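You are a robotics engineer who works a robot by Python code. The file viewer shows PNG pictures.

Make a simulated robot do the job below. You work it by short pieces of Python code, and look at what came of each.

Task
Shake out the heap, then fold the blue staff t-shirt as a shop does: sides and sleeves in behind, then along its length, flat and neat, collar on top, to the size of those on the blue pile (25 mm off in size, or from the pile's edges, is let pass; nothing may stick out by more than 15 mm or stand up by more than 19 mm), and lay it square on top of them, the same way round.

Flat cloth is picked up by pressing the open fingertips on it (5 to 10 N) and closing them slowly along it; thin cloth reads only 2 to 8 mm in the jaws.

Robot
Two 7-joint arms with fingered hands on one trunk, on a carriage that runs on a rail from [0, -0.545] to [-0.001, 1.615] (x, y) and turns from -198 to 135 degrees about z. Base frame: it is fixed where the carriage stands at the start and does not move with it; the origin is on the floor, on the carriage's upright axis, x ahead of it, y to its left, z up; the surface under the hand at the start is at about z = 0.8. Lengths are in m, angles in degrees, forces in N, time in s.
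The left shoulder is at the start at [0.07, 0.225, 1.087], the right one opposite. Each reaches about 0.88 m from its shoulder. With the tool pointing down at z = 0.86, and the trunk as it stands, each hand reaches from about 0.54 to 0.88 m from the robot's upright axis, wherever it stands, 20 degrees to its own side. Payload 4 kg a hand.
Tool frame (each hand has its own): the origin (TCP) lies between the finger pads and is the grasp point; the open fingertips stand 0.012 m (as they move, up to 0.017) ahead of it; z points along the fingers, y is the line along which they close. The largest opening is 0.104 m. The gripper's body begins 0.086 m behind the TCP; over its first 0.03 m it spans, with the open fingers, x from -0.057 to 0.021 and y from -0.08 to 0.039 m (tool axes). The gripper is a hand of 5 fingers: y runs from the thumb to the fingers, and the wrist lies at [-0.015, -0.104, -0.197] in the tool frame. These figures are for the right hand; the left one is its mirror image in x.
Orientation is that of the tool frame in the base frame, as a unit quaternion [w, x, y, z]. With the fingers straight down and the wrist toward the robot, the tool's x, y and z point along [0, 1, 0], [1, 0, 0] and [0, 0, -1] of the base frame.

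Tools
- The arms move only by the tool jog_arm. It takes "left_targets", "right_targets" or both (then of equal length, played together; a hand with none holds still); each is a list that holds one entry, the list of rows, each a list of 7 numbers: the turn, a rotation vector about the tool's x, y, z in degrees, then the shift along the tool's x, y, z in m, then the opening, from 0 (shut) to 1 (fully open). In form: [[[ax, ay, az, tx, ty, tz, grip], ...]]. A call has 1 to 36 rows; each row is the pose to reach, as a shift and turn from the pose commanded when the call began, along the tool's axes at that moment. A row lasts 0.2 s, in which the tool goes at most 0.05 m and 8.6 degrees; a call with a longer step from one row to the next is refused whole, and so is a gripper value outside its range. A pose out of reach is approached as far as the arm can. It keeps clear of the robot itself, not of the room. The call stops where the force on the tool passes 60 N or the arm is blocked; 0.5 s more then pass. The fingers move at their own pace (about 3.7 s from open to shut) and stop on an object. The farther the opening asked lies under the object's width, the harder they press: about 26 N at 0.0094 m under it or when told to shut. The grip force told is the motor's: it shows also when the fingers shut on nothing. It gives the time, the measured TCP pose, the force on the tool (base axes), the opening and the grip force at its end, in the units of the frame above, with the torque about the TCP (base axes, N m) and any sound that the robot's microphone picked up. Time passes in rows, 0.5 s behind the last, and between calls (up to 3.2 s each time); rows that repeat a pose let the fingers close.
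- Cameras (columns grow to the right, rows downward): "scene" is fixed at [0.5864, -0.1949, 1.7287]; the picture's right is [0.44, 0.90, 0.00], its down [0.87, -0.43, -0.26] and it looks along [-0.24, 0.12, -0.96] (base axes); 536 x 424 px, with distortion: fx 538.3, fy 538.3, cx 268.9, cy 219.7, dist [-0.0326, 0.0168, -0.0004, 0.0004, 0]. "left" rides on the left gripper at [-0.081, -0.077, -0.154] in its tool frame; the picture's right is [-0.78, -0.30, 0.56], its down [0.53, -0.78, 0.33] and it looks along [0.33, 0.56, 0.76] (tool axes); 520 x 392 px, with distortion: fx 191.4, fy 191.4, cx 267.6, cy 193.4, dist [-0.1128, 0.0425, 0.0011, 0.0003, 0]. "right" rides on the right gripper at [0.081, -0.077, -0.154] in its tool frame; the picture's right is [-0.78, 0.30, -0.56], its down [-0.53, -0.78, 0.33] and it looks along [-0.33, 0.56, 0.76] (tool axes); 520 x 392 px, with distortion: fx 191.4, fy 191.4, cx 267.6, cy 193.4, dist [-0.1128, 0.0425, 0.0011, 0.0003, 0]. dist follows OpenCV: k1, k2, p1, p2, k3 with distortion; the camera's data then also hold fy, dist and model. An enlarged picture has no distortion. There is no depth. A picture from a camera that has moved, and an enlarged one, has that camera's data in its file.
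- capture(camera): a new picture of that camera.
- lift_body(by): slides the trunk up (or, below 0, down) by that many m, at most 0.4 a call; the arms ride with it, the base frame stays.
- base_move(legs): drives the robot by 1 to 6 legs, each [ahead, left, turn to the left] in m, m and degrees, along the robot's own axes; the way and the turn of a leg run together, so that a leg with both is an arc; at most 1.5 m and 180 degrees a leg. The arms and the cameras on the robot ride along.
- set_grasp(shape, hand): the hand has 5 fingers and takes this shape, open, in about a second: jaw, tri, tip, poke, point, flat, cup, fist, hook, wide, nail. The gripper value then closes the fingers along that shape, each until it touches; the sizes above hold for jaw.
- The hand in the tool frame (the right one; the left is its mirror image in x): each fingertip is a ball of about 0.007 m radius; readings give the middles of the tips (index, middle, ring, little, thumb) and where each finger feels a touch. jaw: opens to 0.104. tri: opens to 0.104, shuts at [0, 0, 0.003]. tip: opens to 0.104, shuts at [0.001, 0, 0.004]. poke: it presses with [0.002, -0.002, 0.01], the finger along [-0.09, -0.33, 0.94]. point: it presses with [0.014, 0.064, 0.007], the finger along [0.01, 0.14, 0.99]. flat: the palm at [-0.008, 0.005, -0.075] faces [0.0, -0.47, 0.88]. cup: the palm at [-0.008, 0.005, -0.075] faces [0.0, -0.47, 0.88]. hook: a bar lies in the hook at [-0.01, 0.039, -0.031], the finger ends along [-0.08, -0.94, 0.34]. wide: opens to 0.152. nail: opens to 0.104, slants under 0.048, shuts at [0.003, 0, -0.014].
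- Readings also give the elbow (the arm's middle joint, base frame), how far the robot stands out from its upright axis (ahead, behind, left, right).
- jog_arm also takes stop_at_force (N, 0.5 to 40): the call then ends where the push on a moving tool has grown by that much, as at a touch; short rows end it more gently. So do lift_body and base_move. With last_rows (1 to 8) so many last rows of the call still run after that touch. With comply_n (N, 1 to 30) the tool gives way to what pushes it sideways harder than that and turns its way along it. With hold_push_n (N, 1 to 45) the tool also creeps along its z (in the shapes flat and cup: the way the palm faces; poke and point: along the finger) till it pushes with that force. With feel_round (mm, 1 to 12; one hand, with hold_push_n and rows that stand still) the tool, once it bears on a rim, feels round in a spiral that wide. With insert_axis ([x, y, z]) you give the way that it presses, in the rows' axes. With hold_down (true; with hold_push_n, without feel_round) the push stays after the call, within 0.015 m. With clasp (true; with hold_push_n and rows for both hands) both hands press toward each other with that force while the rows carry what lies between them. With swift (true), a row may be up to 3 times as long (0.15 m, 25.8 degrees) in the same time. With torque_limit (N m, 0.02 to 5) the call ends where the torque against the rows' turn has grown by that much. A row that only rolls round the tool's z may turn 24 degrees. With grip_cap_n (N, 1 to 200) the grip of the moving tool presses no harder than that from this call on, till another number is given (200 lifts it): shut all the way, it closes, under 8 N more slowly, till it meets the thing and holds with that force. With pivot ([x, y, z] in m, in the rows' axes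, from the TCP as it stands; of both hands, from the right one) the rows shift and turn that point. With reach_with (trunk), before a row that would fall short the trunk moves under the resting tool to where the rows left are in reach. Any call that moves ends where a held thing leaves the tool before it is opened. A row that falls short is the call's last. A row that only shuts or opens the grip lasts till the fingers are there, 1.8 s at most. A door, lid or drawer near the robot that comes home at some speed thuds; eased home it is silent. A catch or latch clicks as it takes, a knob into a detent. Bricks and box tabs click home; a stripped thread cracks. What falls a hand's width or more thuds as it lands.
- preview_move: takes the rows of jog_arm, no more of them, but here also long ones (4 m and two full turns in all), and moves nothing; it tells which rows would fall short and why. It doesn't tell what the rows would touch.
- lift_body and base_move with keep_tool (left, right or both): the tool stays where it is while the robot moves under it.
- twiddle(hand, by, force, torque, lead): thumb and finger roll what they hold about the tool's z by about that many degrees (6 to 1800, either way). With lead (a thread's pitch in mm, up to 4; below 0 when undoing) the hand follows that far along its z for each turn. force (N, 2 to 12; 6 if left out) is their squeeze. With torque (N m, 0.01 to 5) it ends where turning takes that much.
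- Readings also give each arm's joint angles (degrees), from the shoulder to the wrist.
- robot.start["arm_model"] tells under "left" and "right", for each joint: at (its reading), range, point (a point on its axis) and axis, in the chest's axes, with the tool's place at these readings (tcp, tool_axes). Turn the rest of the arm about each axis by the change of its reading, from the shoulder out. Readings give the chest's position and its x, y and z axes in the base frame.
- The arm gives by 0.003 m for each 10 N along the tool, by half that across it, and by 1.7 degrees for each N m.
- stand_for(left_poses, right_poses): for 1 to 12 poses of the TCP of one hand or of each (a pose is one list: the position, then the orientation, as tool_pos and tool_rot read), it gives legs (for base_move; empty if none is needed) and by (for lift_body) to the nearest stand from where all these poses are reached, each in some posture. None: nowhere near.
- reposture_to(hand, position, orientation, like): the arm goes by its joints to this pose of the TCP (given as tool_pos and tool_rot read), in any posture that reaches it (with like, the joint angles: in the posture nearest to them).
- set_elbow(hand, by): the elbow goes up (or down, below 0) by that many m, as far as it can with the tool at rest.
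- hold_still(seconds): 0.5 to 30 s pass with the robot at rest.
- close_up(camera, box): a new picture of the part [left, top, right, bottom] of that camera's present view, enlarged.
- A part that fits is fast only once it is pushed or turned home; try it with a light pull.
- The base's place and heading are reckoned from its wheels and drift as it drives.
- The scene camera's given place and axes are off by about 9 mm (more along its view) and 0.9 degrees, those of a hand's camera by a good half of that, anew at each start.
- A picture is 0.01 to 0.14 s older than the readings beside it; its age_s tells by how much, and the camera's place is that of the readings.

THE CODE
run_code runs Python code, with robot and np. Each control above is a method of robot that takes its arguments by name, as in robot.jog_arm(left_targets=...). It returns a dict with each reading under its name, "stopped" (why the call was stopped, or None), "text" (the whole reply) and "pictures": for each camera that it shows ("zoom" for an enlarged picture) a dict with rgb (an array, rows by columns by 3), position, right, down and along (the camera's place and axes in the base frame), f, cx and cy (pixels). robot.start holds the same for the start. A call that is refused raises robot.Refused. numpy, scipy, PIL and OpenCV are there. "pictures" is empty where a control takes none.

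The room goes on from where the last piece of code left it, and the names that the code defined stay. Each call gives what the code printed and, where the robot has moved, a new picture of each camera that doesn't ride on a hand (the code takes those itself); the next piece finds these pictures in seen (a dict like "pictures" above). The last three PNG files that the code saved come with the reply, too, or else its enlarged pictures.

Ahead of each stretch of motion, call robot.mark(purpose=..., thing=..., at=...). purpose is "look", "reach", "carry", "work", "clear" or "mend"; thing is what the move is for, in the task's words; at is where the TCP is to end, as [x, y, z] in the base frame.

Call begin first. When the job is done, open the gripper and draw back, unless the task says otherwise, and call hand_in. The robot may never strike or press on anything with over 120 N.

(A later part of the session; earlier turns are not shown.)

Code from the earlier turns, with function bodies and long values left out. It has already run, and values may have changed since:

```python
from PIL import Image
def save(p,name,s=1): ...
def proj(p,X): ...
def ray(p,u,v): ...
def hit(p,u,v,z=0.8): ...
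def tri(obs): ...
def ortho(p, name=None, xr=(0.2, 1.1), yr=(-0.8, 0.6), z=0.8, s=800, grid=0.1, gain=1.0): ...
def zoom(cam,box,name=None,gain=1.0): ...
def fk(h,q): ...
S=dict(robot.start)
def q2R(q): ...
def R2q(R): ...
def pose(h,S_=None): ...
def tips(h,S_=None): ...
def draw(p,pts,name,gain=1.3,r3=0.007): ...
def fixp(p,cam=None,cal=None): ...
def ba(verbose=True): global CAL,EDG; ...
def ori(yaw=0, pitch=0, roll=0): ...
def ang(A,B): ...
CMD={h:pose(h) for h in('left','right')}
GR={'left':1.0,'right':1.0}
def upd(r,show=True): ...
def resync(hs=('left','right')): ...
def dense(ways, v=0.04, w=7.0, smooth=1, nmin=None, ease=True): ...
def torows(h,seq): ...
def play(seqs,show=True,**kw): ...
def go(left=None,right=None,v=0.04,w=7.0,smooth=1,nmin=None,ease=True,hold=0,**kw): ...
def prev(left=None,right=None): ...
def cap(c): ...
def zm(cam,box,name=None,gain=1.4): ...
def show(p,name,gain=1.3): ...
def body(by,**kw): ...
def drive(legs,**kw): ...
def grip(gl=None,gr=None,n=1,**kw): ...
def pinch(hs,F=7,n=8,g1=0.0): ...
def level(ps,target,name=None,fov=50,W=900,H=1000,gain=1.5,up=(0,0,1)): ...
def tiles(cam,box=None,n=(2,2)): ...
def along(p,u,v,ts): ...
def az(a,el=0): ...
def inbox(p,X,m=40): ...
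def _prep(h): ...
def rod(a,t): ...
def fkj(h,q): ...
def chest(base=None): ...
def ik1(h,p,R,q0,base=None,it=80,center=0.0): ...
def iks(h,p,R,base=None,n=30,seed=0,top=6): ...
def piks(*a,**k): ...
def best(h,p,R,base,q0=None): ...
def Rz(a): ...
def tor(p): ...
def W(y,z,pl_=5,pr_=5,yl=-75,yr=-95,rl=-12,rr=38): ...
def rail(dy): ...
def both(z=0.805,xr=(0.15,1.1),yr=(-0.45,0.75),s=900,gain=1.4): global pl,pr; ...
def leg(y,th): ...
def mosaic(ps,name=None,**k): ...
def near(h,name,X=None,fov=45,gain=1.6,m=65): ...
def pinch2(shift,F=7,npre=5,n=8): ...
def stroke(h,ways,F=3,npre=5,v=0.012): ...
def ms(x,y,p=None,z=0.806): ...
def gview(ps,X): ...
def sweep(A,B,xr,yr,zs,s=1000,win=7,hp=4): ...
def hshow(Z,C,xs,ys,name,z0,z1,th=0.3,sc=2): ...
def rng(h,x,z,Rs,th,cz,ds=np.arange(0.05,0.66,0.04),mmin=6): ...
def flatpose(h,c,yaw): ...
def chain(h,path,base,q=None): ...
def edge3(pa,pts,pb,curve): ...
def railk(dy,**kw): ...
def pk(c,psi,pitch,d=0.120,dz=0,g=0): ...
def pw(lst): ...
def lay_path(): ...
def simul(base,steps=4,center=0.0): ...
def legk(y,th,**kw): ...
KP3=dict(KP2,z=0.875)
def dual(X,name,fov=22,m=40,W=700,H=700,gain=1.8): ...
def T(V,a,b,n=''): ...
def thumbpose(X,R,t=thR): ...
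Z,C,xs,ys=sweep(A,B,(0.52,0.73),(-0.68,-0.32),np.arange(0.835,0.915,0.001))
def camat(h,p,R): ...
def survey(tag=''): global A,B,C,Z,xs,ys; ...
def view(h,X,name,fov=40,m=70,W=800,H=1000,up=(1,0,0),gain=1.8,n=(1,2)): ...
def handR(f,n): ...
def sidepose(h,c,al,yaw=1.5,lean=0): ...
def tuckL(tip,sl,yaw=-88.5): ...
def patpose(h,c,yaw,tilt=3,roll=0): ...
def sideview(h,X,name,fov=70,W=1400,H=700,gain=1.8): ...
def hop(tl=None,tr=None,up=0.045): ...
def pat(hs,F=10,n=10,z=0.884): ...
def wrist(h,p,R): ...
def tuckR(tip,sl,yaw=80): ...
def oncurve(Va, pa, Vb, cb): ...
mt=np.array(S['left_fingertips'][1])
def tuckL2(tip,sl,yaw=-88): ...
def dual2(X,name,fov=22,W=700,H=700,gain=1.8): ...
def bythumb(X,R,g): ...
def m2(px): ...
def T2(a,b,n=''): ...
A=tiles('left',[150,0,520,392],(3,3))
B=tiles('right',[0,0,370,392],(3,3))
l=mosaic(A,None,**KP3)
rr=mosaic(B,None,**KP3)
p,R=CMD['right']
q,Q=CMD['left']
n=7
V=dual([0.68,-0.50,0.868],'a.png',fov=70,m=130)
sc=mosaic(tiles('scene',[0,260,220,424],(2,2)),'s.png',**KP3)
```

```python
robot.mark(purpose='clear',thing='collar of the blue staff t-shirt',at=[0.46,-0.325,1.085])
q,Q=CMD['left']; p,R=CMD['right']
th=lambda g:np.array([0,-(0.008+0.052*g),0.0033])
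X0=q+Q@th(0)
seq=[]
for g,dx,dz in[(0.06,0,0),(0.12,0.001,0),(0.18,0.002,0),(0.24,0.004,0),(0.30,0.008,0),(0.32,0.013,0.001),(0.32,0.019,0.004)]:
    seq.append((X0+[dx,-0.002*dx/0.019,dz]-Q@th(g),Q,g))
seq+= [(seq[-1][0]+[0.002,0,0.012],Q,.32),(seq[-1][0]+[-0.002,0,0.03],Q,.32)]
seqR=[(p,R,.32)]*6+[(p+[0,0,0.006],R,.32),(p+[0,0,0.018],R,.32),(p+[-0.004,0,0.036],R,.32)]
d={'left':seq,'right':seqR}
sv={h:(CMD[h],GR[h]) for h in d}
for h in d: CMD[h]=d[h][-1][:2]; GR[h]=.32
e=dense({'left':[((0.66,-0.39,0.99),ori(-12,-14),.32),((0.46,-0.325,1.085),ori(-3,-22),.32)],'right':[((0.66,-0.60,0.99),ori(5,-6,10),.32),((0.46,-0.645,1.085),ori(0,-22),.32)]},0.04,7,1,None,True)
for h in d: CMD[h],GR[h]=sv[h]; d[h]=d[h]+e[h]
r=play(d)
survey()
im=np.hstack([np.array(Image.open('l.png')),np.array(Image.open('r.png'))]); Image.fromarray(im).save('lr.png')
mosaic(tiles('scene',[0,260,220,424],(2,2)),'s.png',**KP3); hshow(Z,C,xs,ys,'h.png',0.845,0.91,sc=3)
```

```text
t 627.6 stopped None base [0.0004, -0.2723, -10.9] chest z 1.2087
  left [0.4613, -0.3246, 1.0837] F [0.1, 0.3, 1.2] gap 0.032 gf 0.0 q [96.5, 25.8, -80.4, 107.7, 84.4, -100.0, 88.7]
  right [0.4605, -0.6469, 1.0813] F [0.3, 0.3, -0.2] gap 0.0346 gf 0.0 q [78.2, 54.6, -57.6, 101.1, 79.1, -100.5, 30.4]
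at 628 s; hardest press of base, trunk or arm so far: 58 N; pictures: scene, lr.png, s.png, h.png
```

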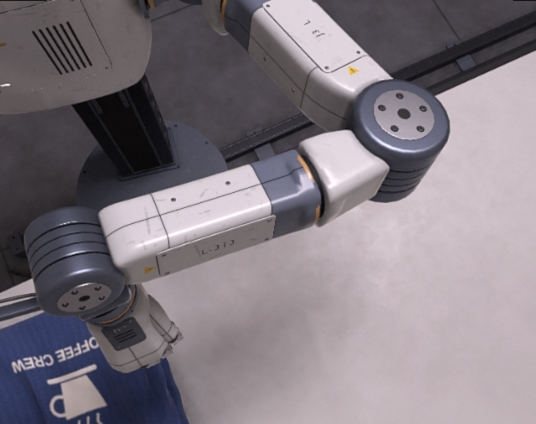

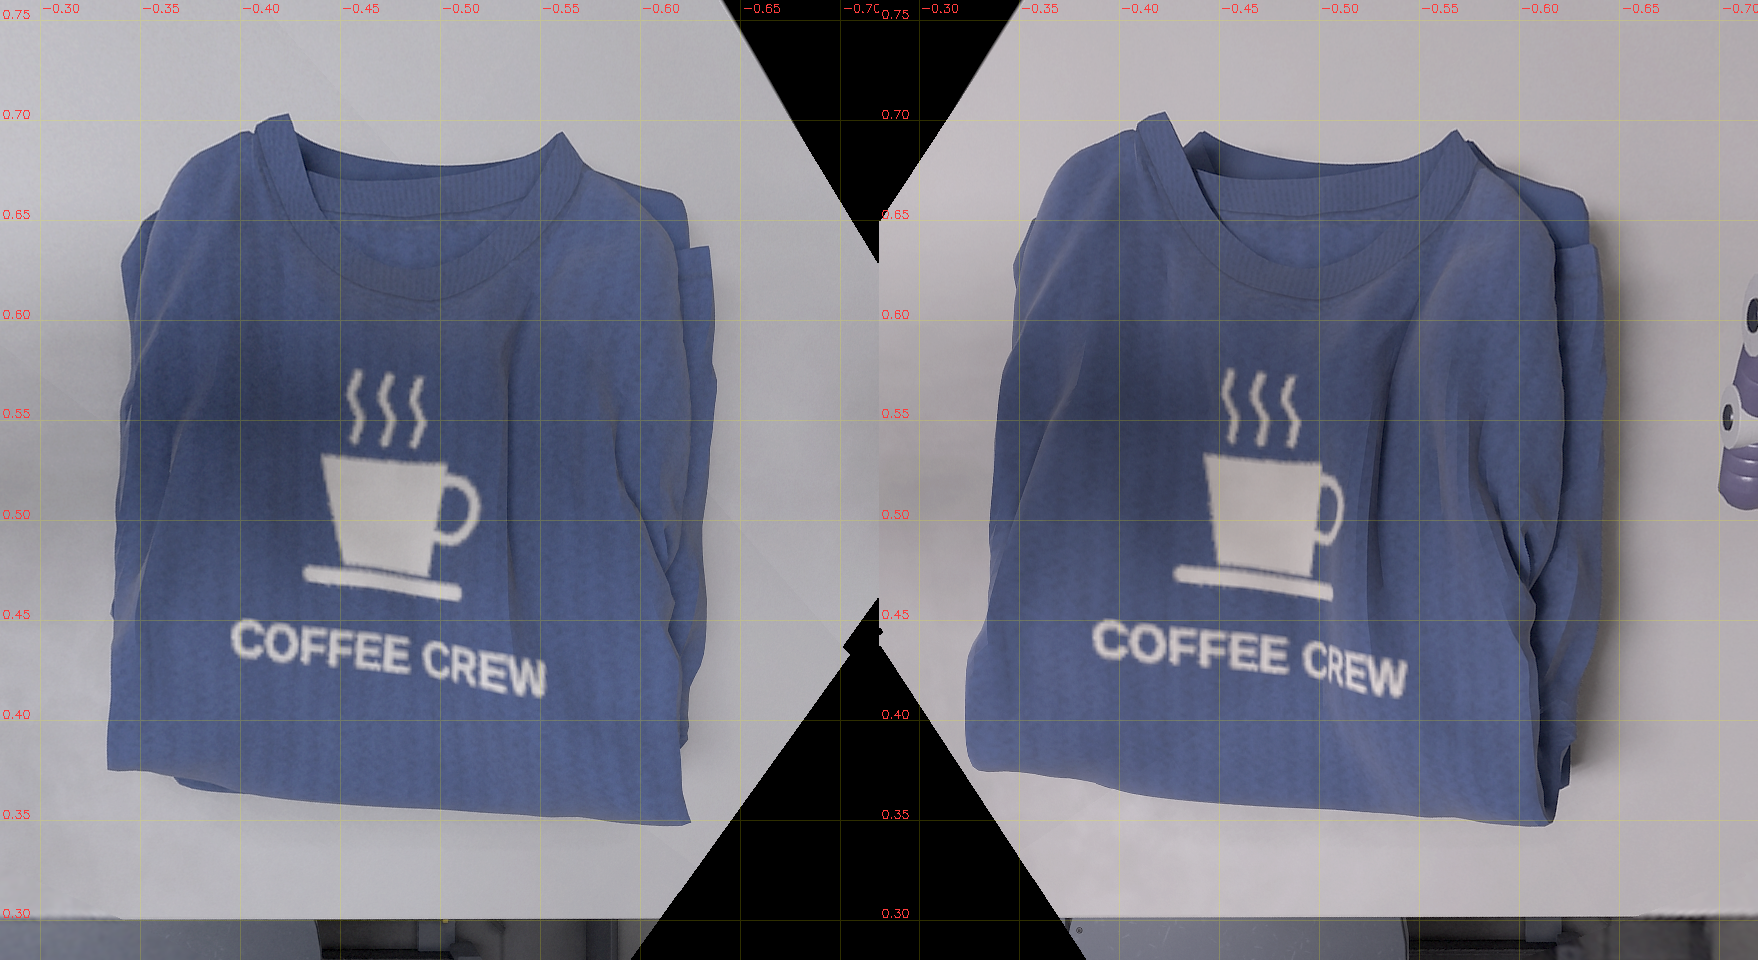

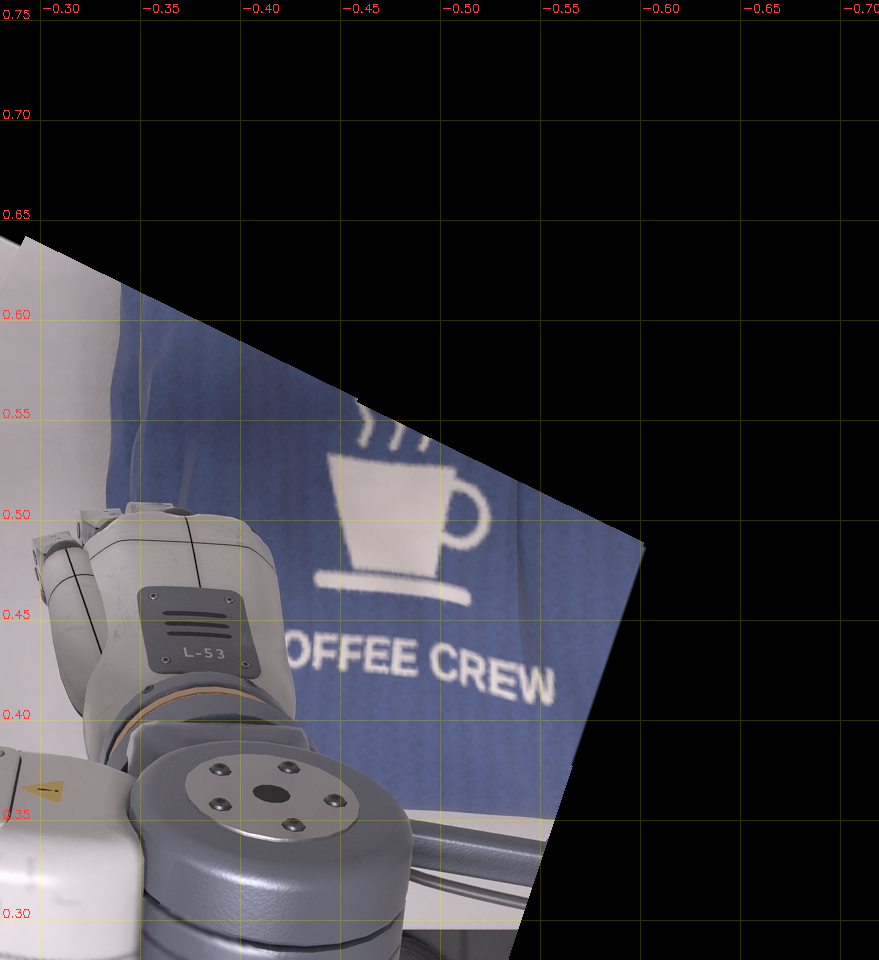

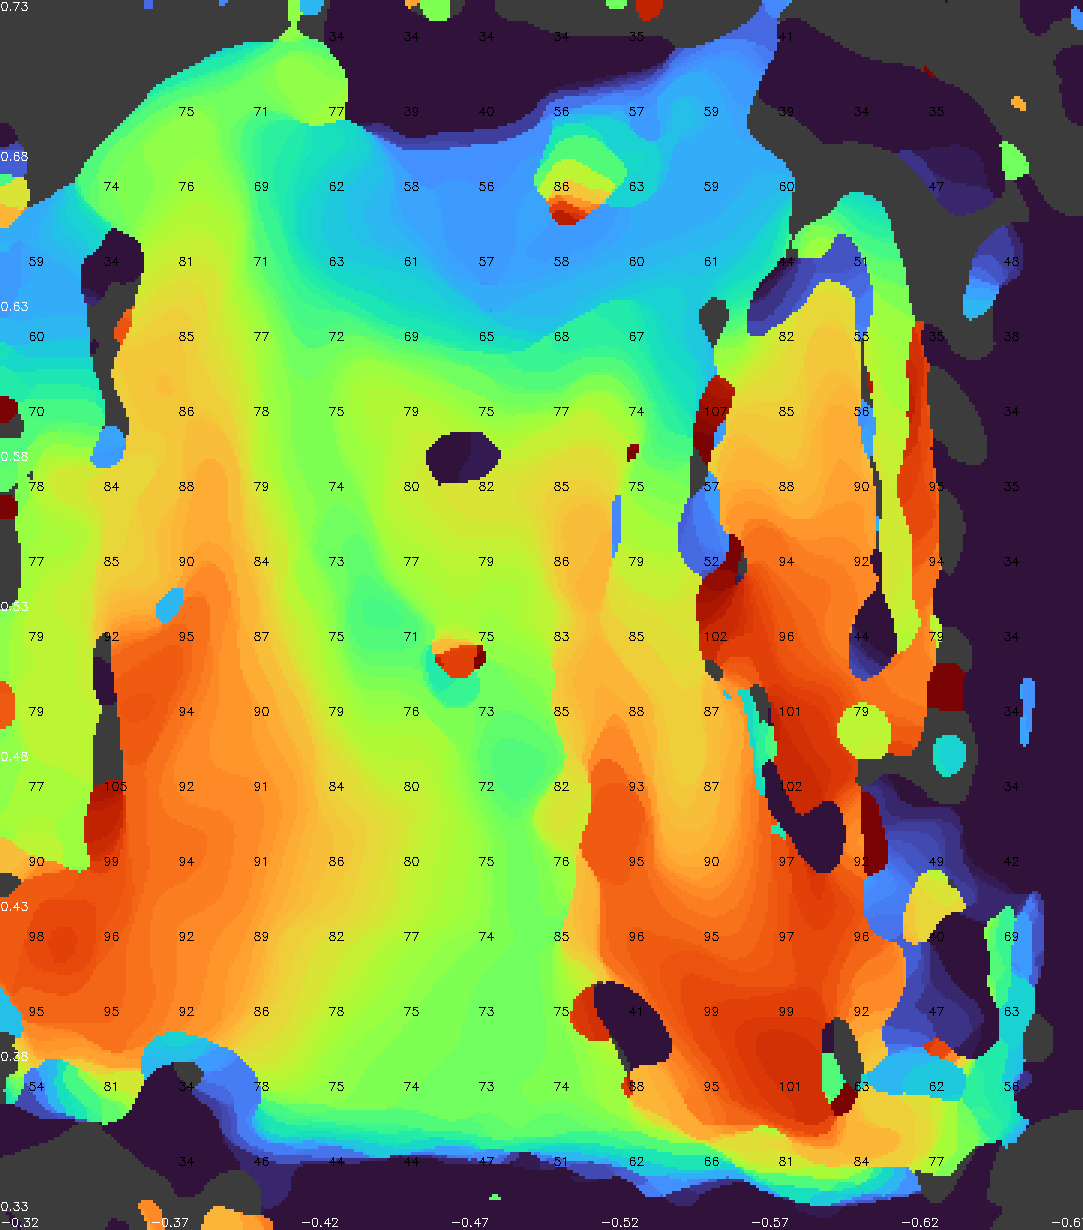

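```python
v1=view('right',[0.50,-0.61,0.875],None,fov=28,m=60,W=700,H=1300)
v2=view('left',[0.52,-0.36,0.875],None,fov=28,m=60,W=700,H=1300)
Image.fromarray(np.hstack([v2['rgb'],v1['rgb']])).save('a.png')
for a,b,n in [((709,246),(719,245),'hem R far corner'),((562,132),(578,130),'tip R'),((289,114),(286,112),'tip L'),((121,263),(135,258),'hem L far corner'),((690,822),(672,824),'near R'),((108,769),(100,770),'near L'),((180,784),(183,780),'pile nearL?')]:
    T2(a,b,n)
```

```text
hem R far corner [ 0.6432 -0.6416  0.8632]
tip R [ 0.7071 -0.5688  0.8559]
tip L [ 0.7013 -0.4244  0.8782]
hem L far corner [ 0.6381 -0.3374  0.8578]
near R [ 0.3538 -0.6136  0.895 ]
near L [ 0.3769 -0.3357  0.8837]
pile nearL? [ 0.3683 -0.3697  0.8718]
at 628 s; hardest press of base, trunk or arm so far: 58 N; pictures: a.png
```

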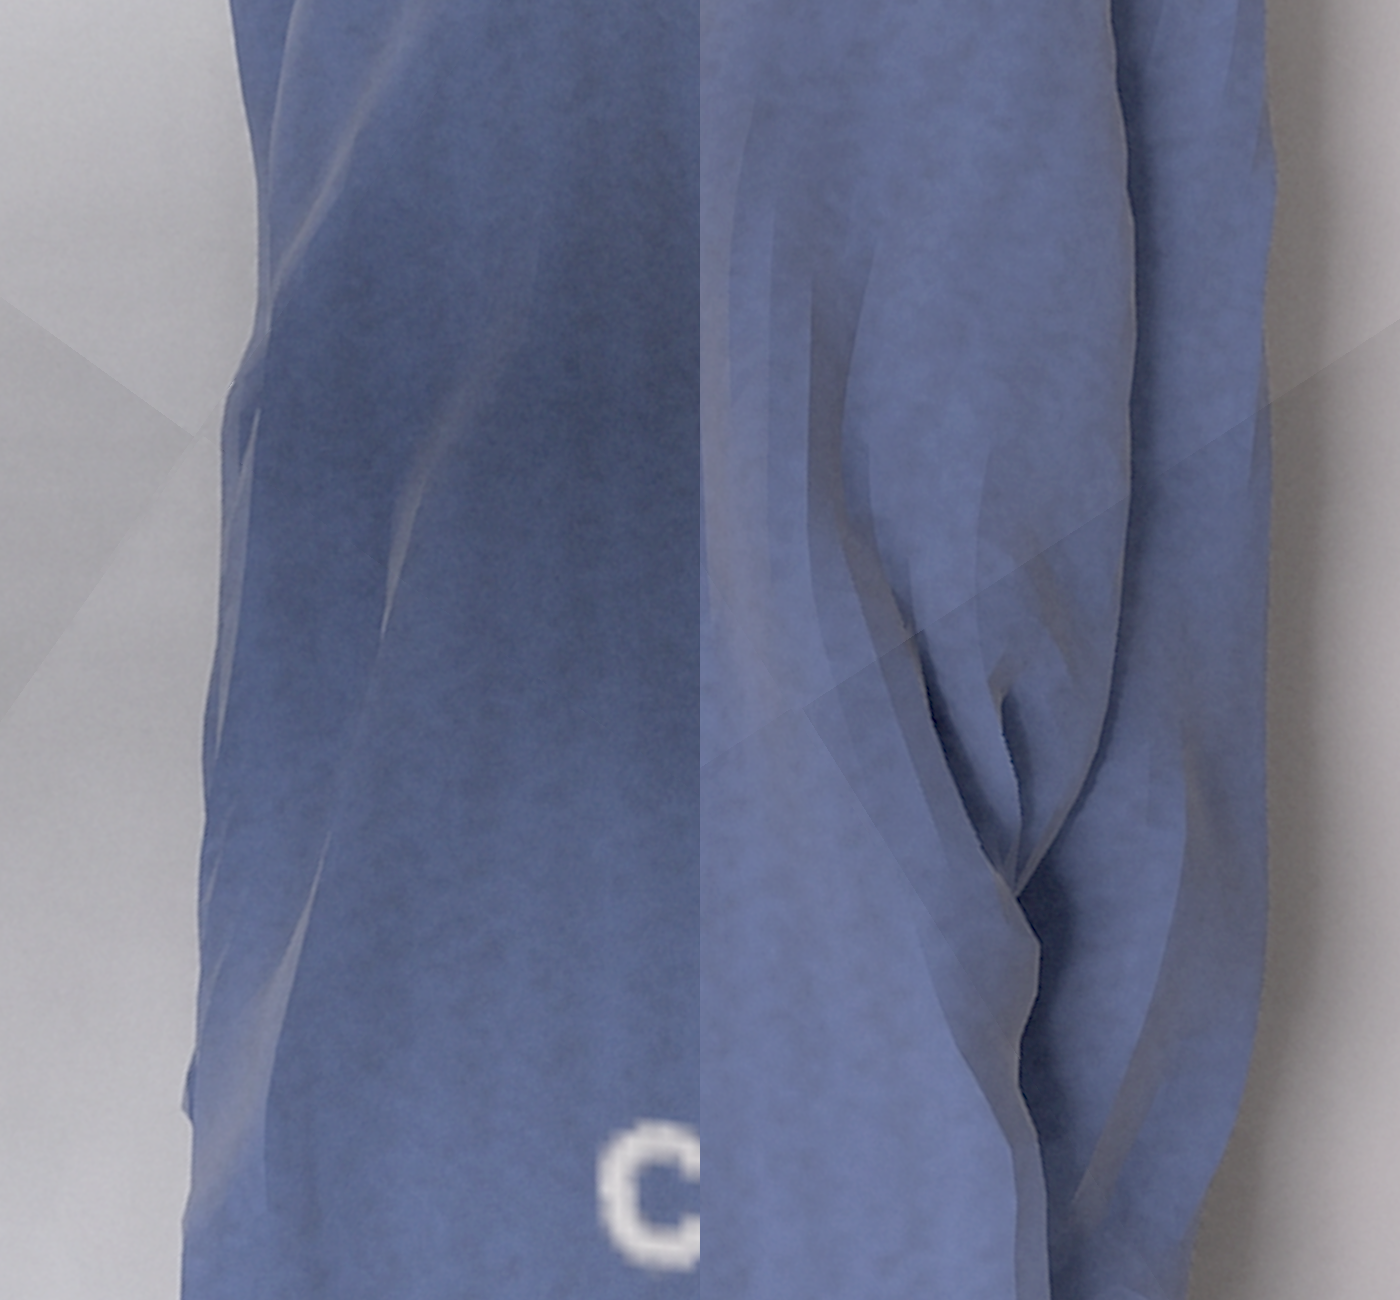

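```python
robot.mark(purpose='reach',thing='blue staff t-shirt',at=[0.53,-0.58,0.92])
for h in('left','right'):
    r=robot.set_grasp(shape='flat',hand=h); upd(r,False); GR[h]=1.0
resync()
for h in('left','right'): print(h,np.round(S[h+'_fingertips'],4).tolist())
print(mt)
FT={h:np.array(S[h+'_fingertips']) for h in('left','right')}
def tipsat(h,p,R): return np.round(p+FT[h]@R.T,4)
pr,Rr=tuckR([0.625,-0.578,0.895],18,yaw=8); print(pr,tipsat('right',pr,Rr),wrist('right',pr,Rr))
pl,Rl=tuckL([0.60,-0.335,0.90],12); print(pl,tipsat('left',pl,Rl),wrist('left',pl,Rl))
print('cams',pr+Rr@np.array([0.081,-0.077,-0.154]),pl+Rl@np.array([-0.081,-0.077,-0.154]))
prev(left=[(pl+[-0.03,0.03,0.08],Rl,1),(pl,Rl,1),(pl+[0,-0.03,-0.03],Rl,1),(pl+[-0.19,-0.03,-0.03],Rl,1)],right=[(pr+[0,0,0.05],Rr,1),(pr,Rr,1),(pr+[0.022,-0.016,-0.02],Rr,1),(pr+[0.022,-0.016,-0.02],Rr,1)])
```

```text
left [[-0.0114, 0.0918, -0.0186], [0.011, 0.1058, -0.0187], [0.0336, 0.0977, -0.0237], [0.0544, 0.0746, -0.036], [-0.0403, 0.056, -0.0467]]
right [[0.0107, 0.0936, -0.0216], [-0.0114, 0.0988, -0.0119], [-0.0318, 0.0939, -0.0187], [-0.0539, 0.07, -0.0312], [0.0468, 0.0542, -0.0471]]
[ 0.011   0.1036 -0.0162]
[ 0.52303654 -0.58162586  0.85681274] [[ 0.609  -0.5587  0.8945]
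 [ 0.6189 -0.5797  0.8859]
 [ 0.6158 -0.6007  0.8917]
 [ 0.5934 -0.6262  0.8998]
 [ 0.5612 -0.529   0.9127]] [ 0.38952121 -0.61553763  1.03252173]
[ 0.586547   -0.23764771  0.85182491] [[ 0.5773 -0.321   0.8952]
 [ 0.6001 -0.3338  0.8991]
 [ 0.6224 -0.324   0.9017]
 [ 0.6425 -0.2979  0.9071]
 [ 0.5473 -0.2795  0.9122]] [ 0.59749616 -0.082756    1.01225768]
cams [ 0.40995087 -0.51572298  0.994923  ] [ 0.50252027 -0.12312158  0.97843167]
every row is in reach
left fingertips at the last pose, as now bent (base frame): [[0.387, -0.352, 0.865], [0.409, -0.365, 0.869], [0.431, -0.355, 0.872], [0.452, -0.329, 0.877], [0.356, -0.31, 0.882]]
right fingertips at the last pose, as now bent (base frame): [[0.631, -0.574, 0.875], [0.641, -0.595, 0.866], [0.637, -0.617, 0.872], [0.616, -0.642, 0.879], [0.583, -0.545, 0.892]]
at 629 s; hardest press of base, trunk or arm so far: 58 N; pictures: scene
```

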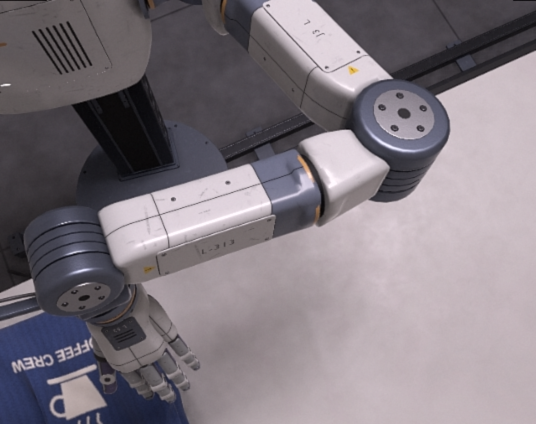

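```python
pr,Rr=tuckR([0.612,-0.580,0.903],18,yaw=8)
pl,Rl=tuckL([0.60,-0.305,0.905],12)
robot.mark(purpose='reach',thing='right shoulder of the blue staff t-shirt',at=pr.tolist())
r=go(left=[(pl+[-0.03,0.0,0.11],ori(-55,4),1),(pl+[0,0,0.02],Rl,1),(pl,Rl,1)],right=[(pr+[-0.02,-0.02,0.11],ori(5,-3),1),(pr+[0,0,0.02],Rr,1),(pr,Rr,1)],v=0.04,w=7.5)
for h in('left','right'): FT[h]=np.array(S[h+'_fingertips']); print(h,np.round(tips(h),4).tolist())
sideview('left',[0.52,-0.35,0.87],'a.png',fov=75,W=1400,H=600)
view('right',[0.57,-0.59,0.88],'b.png',fov=60,m=110,W=900,H=900);
```

```text
t 633.0 stopped None base [0.0004, -0.2723, -10.9] chest z 1.2093
  left [0.585, -0.2086, 0.8553] F [0.6, 1.2, 0.7] gap 0.0 gf 0.0 q [56.6, 50.0, -72.9, 82.6, 121.3, -48.5, -70.9]
  right [0.5097, -0.5836, 0.8639] F [0.2, 0.0, 0.1] gap 0.0959 gf 0.1 q [44.1, 57.3, -63.7, 111.4, 32.9, -46.9, 43.8]
left [[0.5762, -0.2918, 0.9027], [0.5987, -0.3044, 0.9033], [0.6211, -0.2946, 0.9057], [0.6413, -0.2684, 0.9107], [0.5463, -0.2511, 0.9169]]
right [[0.5971, -0.5604, 0.9058], [0.611, -0.5804, 0.9019], [0.6055, -0.6042, 0.904], [0.5841, -0.6293, 0.9125], [0.5509, -0.5369, 0.9201]]
at 633 s; hardest press of base, trunk or arm so far: 58 N; pictures: scene, a.png, b.png
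```

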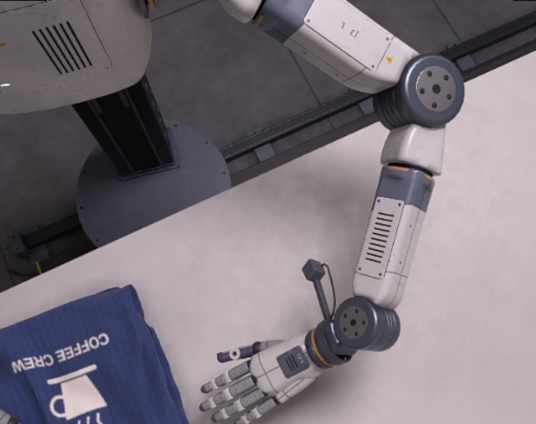

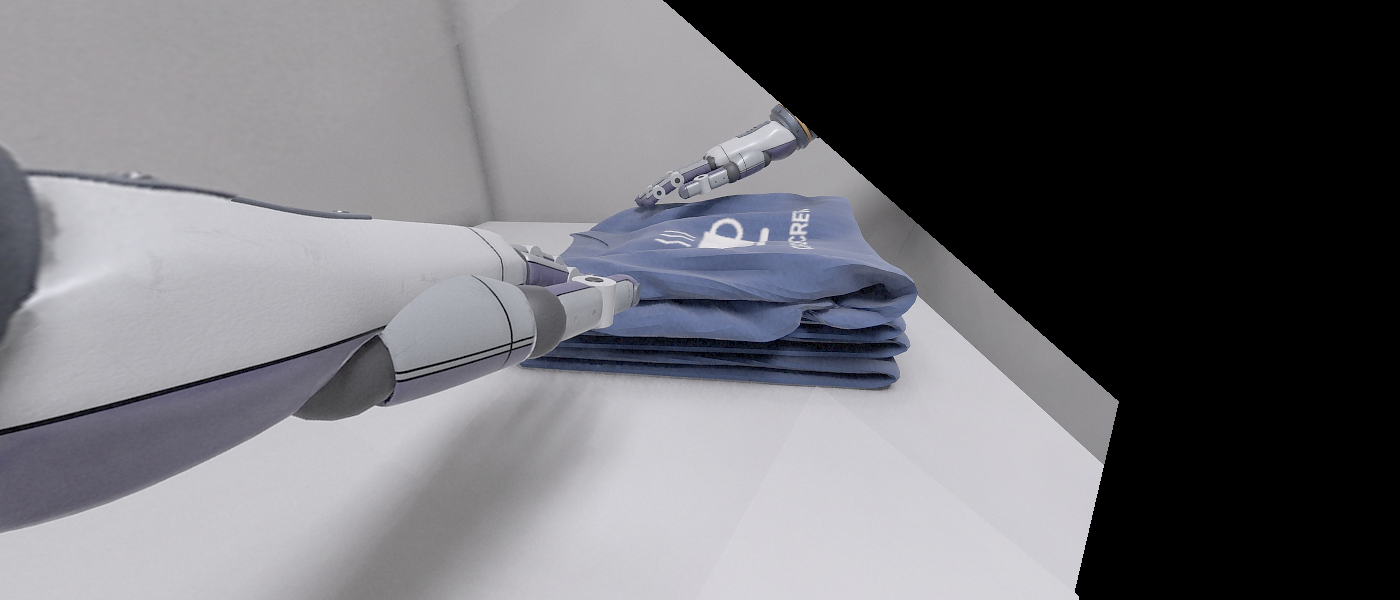

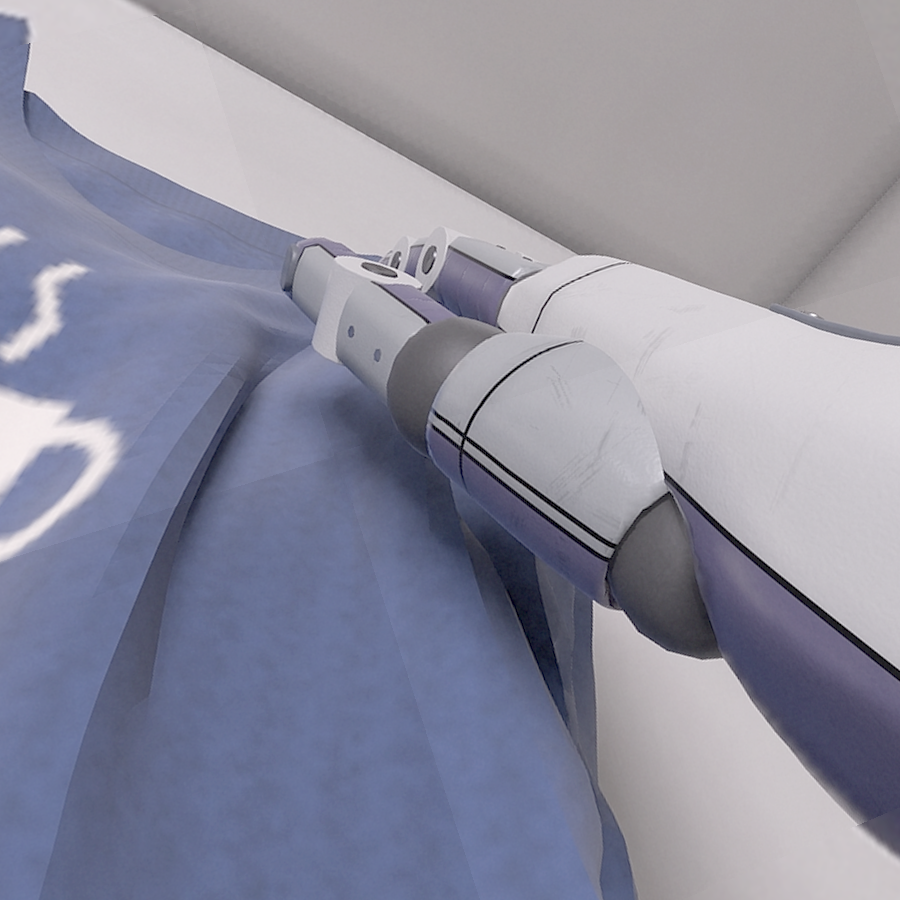

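```python
vs=view('left',[0.47,-0.345,0.865],'a.png',fov=50,m=95,W=1500,H=700,up=(0,0,1))
for z in(0.85,0.86,0.87,0.88,0.89):
    print(z,[np.round(proj(vs,np.array([x,-0.34,z]))).tolist() for x in(0.40,0.45,0.5,0.55)])
```

```text
0.85 [[934.0, 382.0], [805.0, 389.0], [670.0, 397.0], [531.0, 405.0]]
0.86 [[937.0, 359.0], [806.0, 365.0], [669.0, 372.0], [527.0, 380.0]]
0.87 [[940.0, 334.0], [806.0, 341.0], [668.0, 347.0], [524.0, 354.0]]
0.88 [[943.0, 309.0], [807.0, 315.0], [666.0, 321.0], [520.0, 328.0]]
0.89 [[946.0, 283.0], [808.0, 289.0], [665.0, 295.0], [516.0, 301.0]]
at 633 s; hardest press of base, trunk or arm so far: 58 N; pictures: a.png
```

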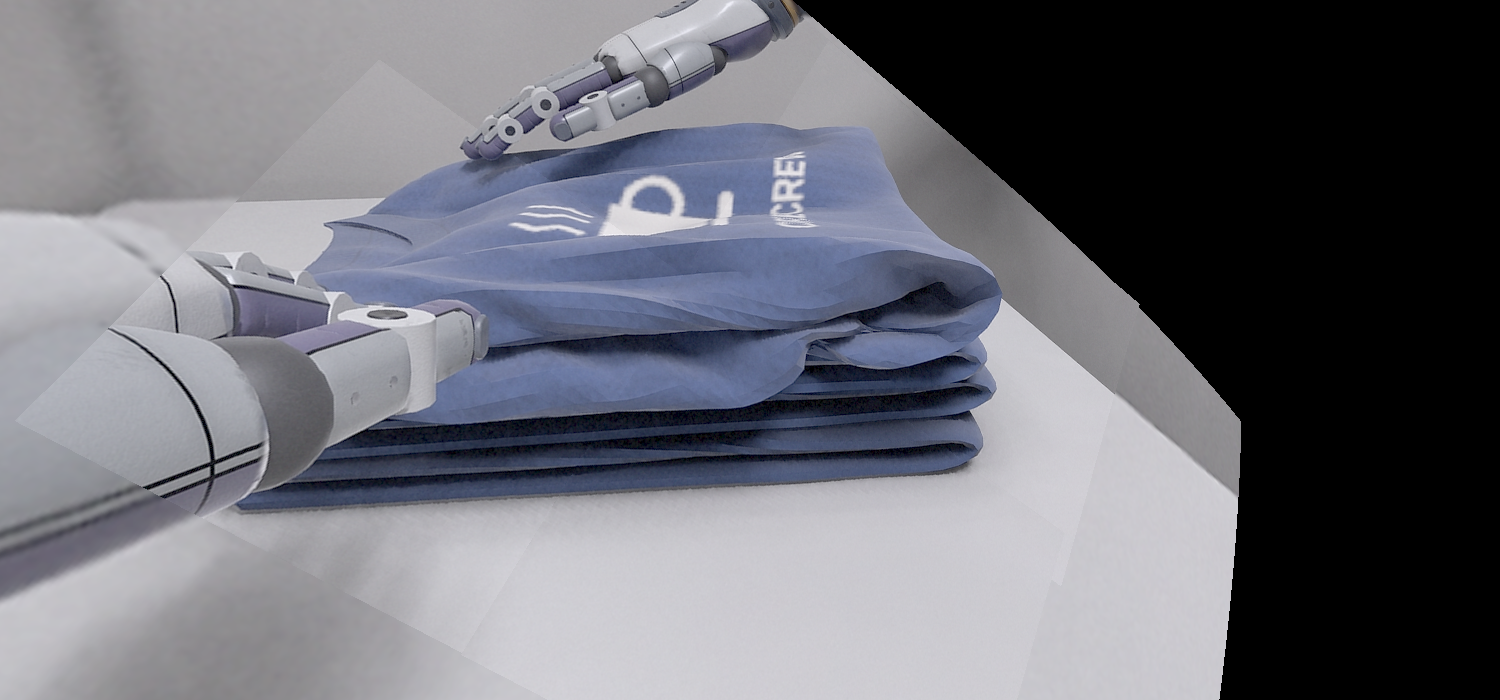

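```python
robot.mark(purpose='work',thing='right shoulder of the blue staff t-shirt',at=(pr+[0.022,-0.017,-0.025]).tolist())
p,R=CMD['right']
seq=[(p+[0,0,-0.008],R,1),(p+[0,0,-0.015],R,1),(p+[0,0,-0.019],R,1),(p+[0,0,-0.02],R,1)]+[(p+[0,0,-0.02]+np.array([0.022,-0.018,0])*(i+1)/8,R,1) for i in range(8)]
r=play({'right':seq},hold_push_n=2.5)
print(np.round(tips('right'),4).tolist(),r.get('right_touch'))
vs=view('left',[0.52,-0.5,0.875],'a.png',fov=50,m=95,W=1500,H=700,up=(0,0,1))
view('right',[0.57,-0.59,0.88],'b.png',fov=70,m=130,W=900,H=900);
```

```text
t 635.9 stopped None base [0.0004, -0.2723, -10.9] chest z 1.2093
  left [0.5847, -0.2082, 0.8554] F [0.6, 1.1, 0.8] gap 0.0 gf 0.1 q [56.6, 50.1, -72.9, 82.7, 121.2, -48.4, -70.7]
  right [0.5284, -0.6016, 0.8352] F [0.2, 0.9, 1.3] gap 0.0959 gf 0.0 q [43.3, 55.3, -64.5, 103.8, 33.7, -41.0, 40.2]
[[0.6155, -0.5782, 0.8776], [0.629, -0.5974, 0.874], [0.6233, -0.6217, 0.8765], [0.6027, -0.6471, 0.8842], [0.5691, -0.5548, 0.8916]] None
at 636 s; hardest press of base, trunk or arm so far: 58 N; pictures: scene, a.png, b.png
```

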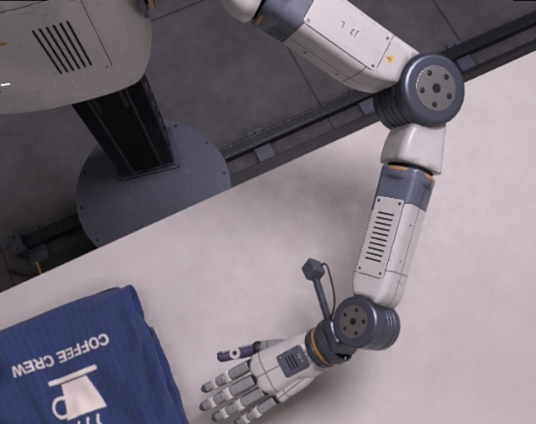

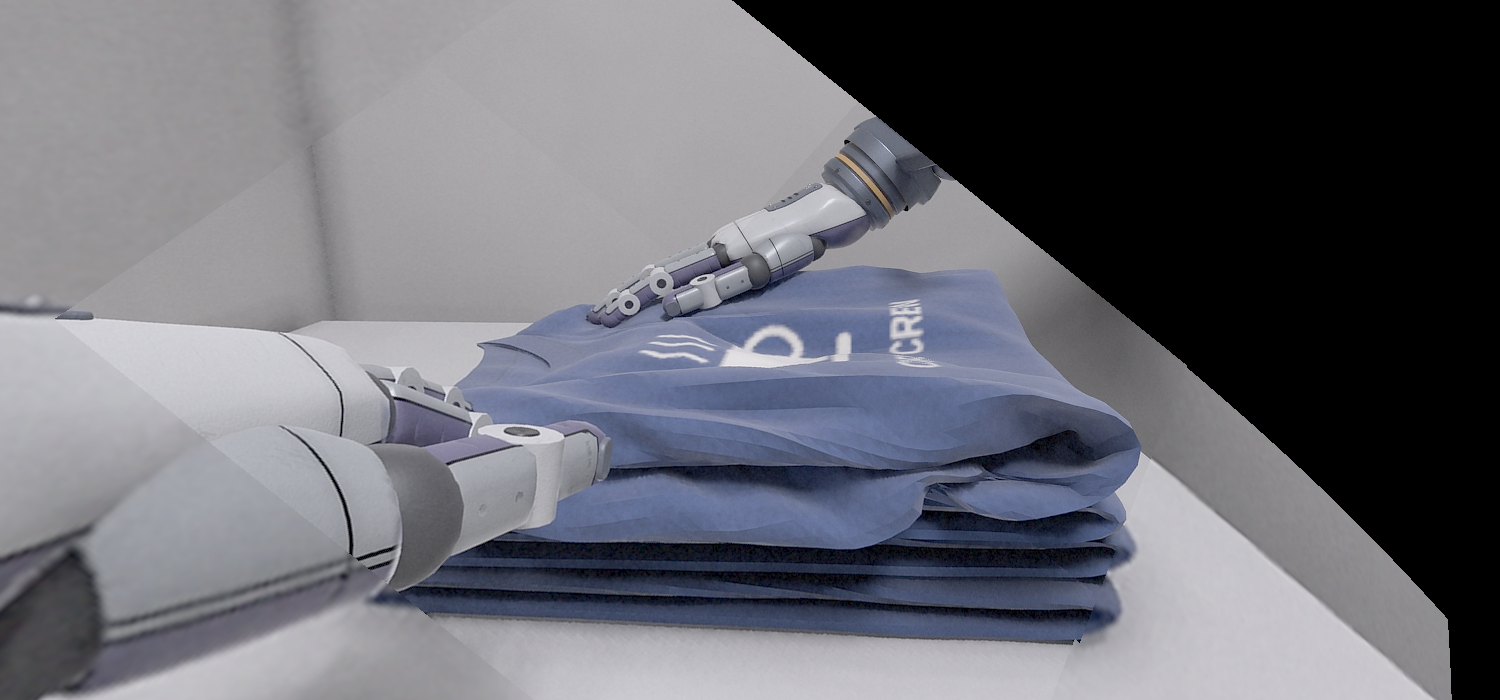

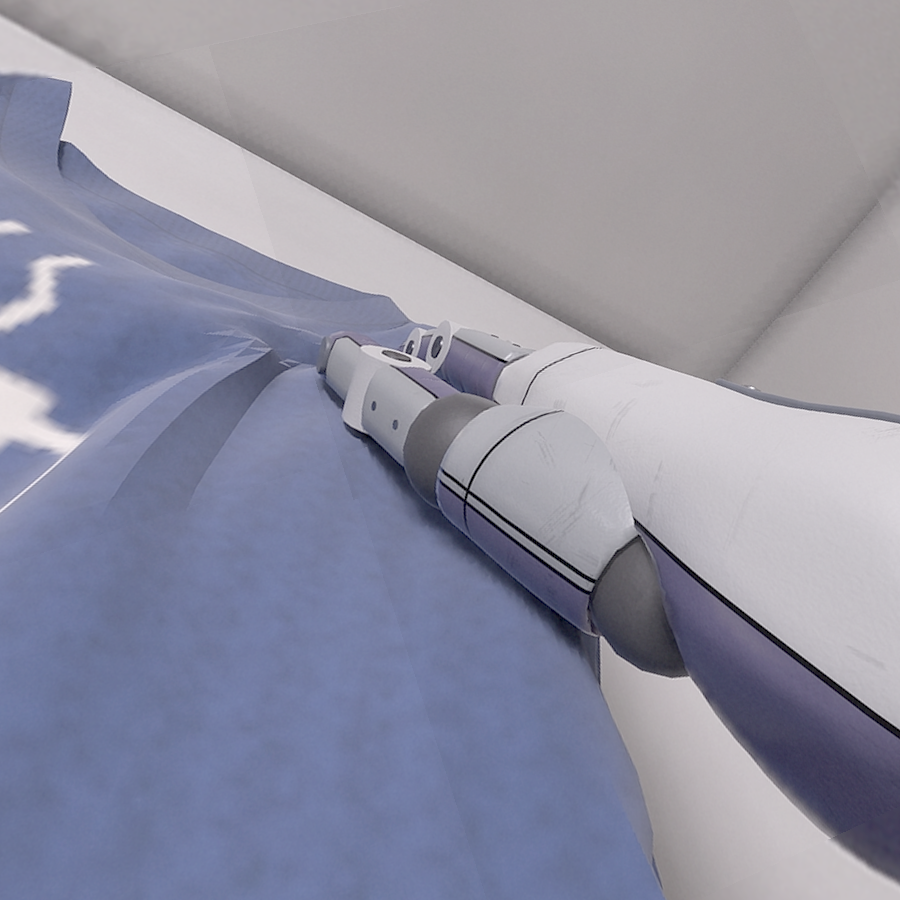

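```python
p,R=CMD['right']
pp,Rp=patpose('right',[0.50,-0.585,0.965],8,tilt=10)
robot.mark(purpose='reach',thing='right side of the blue staff t-shirt',at=pp.tolist())
r=go(right=[(p+[0,0,0.03],R,1),(pp,Rp,1)],v=0.03)
print(S['right_elbow'],wrist('right',*pose('right')))
vs=view('left',[0.52,-0.5,0.875],'a.png',fov=50,m=95,W=1500,H=700,up=(0,0,1))
B=tiles('right',[0,0,370,392],(3,3)); mosaic(B,'r.png',**KP3);
```

```text
t 637.7 stopped None base [0.0004, -0.2723, -10.9] chest z 1.2093
  left [0.5849, -0.2083, 0.8552] F [0.6, 0.7, 0.6] gap 0.0 gf 0.0 q [56.6, 50.1, -72.9, 82.7, 121.2, -48.4, -70.8]
  right [0.4684, -0.584, 0.901] F [0.2, 0.3, -0.3] gap 0.0959 gf 0.1 q [35.8, 66.0, -57.9, 124.2, 21.6, -44.4, 53.6]
[0.064, -0.82, 1.091] [ 0.31290611 -0.61965759  1.05720559]
at 638 s; hardest press of base, trunk or arm so far: 58 N; pictures: scene, a.png, r.png
```

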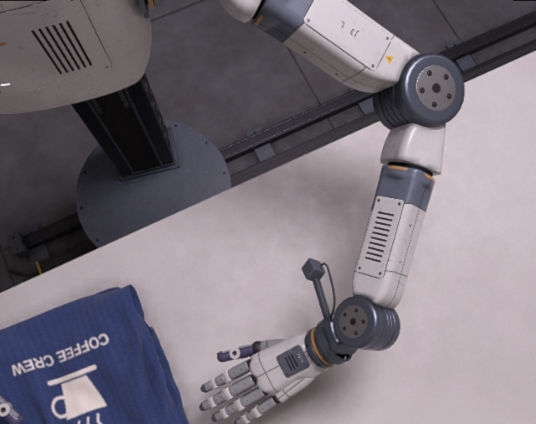

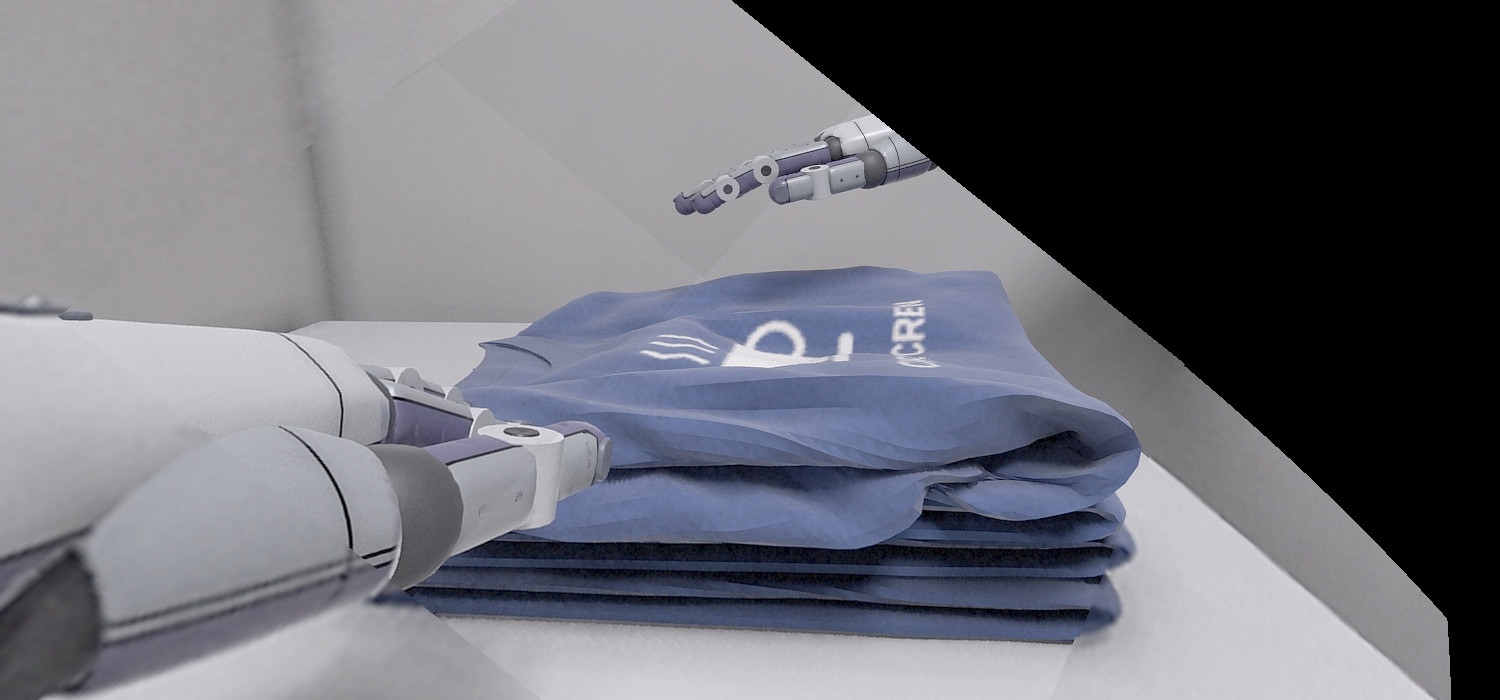

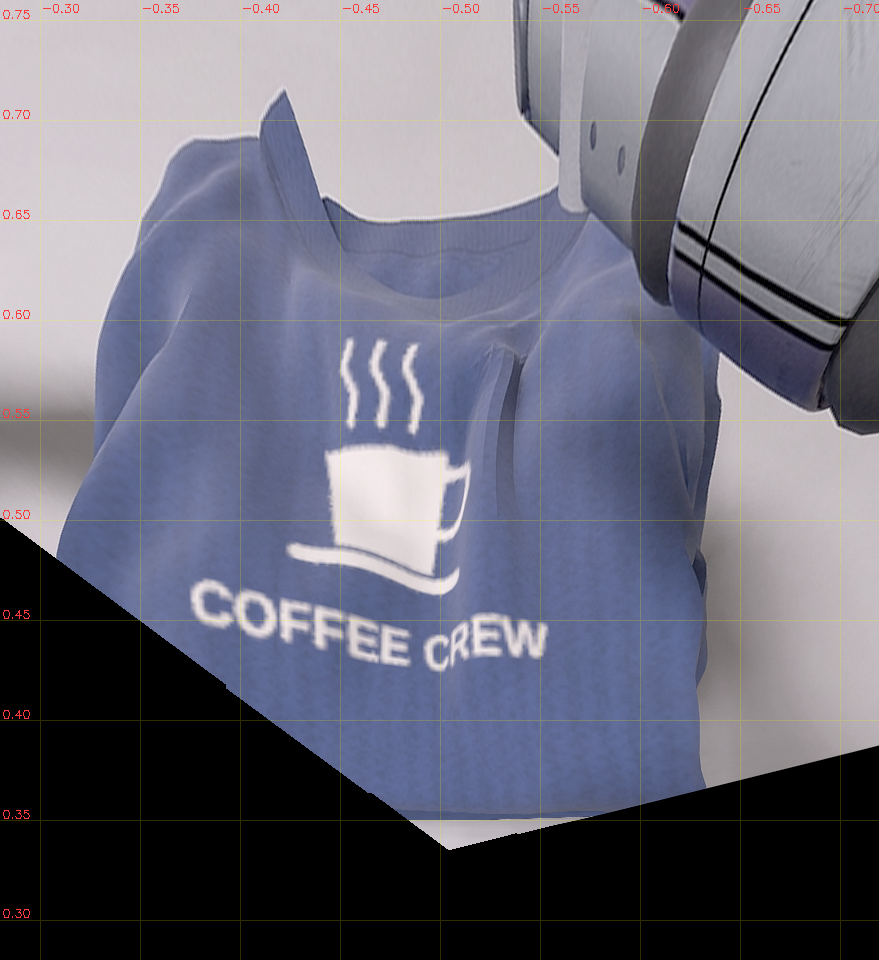

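```python
pp,Rp=patpose('right',[0.535,-0.572,0.905],4,tilt=6)
robot.mark(purpose='work',thing='right side of the blue staff t-shirt',at=(pp+[0.012,-0.018,-0.025]).tolist())
r=go(right=[(pp+[-0.005,0,0.02],Rp,1),(pp,Rp,1),(pp+[0,0,-0.012],Rp,1)],v=0.02)
print(np.round(tips('right'),4).tolist(),S['right_elbow'])
p,R=CMD['right']
seq=[(p+[0,0,-0.003],R,1)]*4+[(p+[0,0,-0.003]+np.array([0.013,-0.019,0])*(i+1)/8,R,1) for i in range(8)]
r=play({'right':seq},hold_push_n=5)
print(np.round(tips('right'),4).tolist(),S['right_elbow'])
vs=view('left',[0.52,-0.5,0.875],'a.png',fov=50,m=95,W=1500,H=700,up=(0,0,1))
B=tiles('right',[0,0,370,392],(3,3)); mosaic(B,'r.png',**KP3);
```

```text
t 639.3 stopped None base [0.0004, -0.2723, -10.9] chest z 1.2097
  left [0.5849, -0.2083, 0.8554] F [0.7, 0.7, 0.5] gap 0.0 gf 0.1 q [57.7, 50.3, -74.7, 82.6, 122.4, -47.7, -71.4]
  right [0.5069, -0.5682, 0.8266] F [0.1, 0.0, 0.7] gap 0.0959 gf 0.1 q [28.6, 53.6, -58.1, 111.7, 2.5, -40.9, 61.6]
[[0.5857, -0.5514, 0.8851], [0.5988, -0.571, 0.8835], [0.5907, -0.5953, 0.8847], [0.5672, -0.6193, 0.8878], [0.5393, -0.5248, 0.8906]] [0.085, -0.783, 1.026]
t 642.3 stopped None base [0.0004, -0.2723, -10.9] chest z 1.2097
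  left [0.5845, -0.208, 0.8556] F [0.6, 0.8, 0.4] gap 0.0 gf 0.1 q [57.7, 50.3, -74.6, 82.6, 122.4, -47.7, -71.4]
  right [0.5187, -0.5865, 0.8156] F [-0.6, 2.5, 2.9] gap 0.0959 gf 0.2 q [28.9, 53.6, -57.9, 107.2, 3.1, -36.4, 60.7]
[[0.597, -0.5691, 0.8747], [0.61, -0.589, 0.8737], [0.603, -0.6126, 0.8764], [0.5787, -0.6371, 0.8776], [0.5512, -0.5421, 0.8804]] [0.087, -0.783, 1.026]
at 643 s; hardest press of base, trunk or arm so far: 58 N; pictures: scene, a.png, r.png
```

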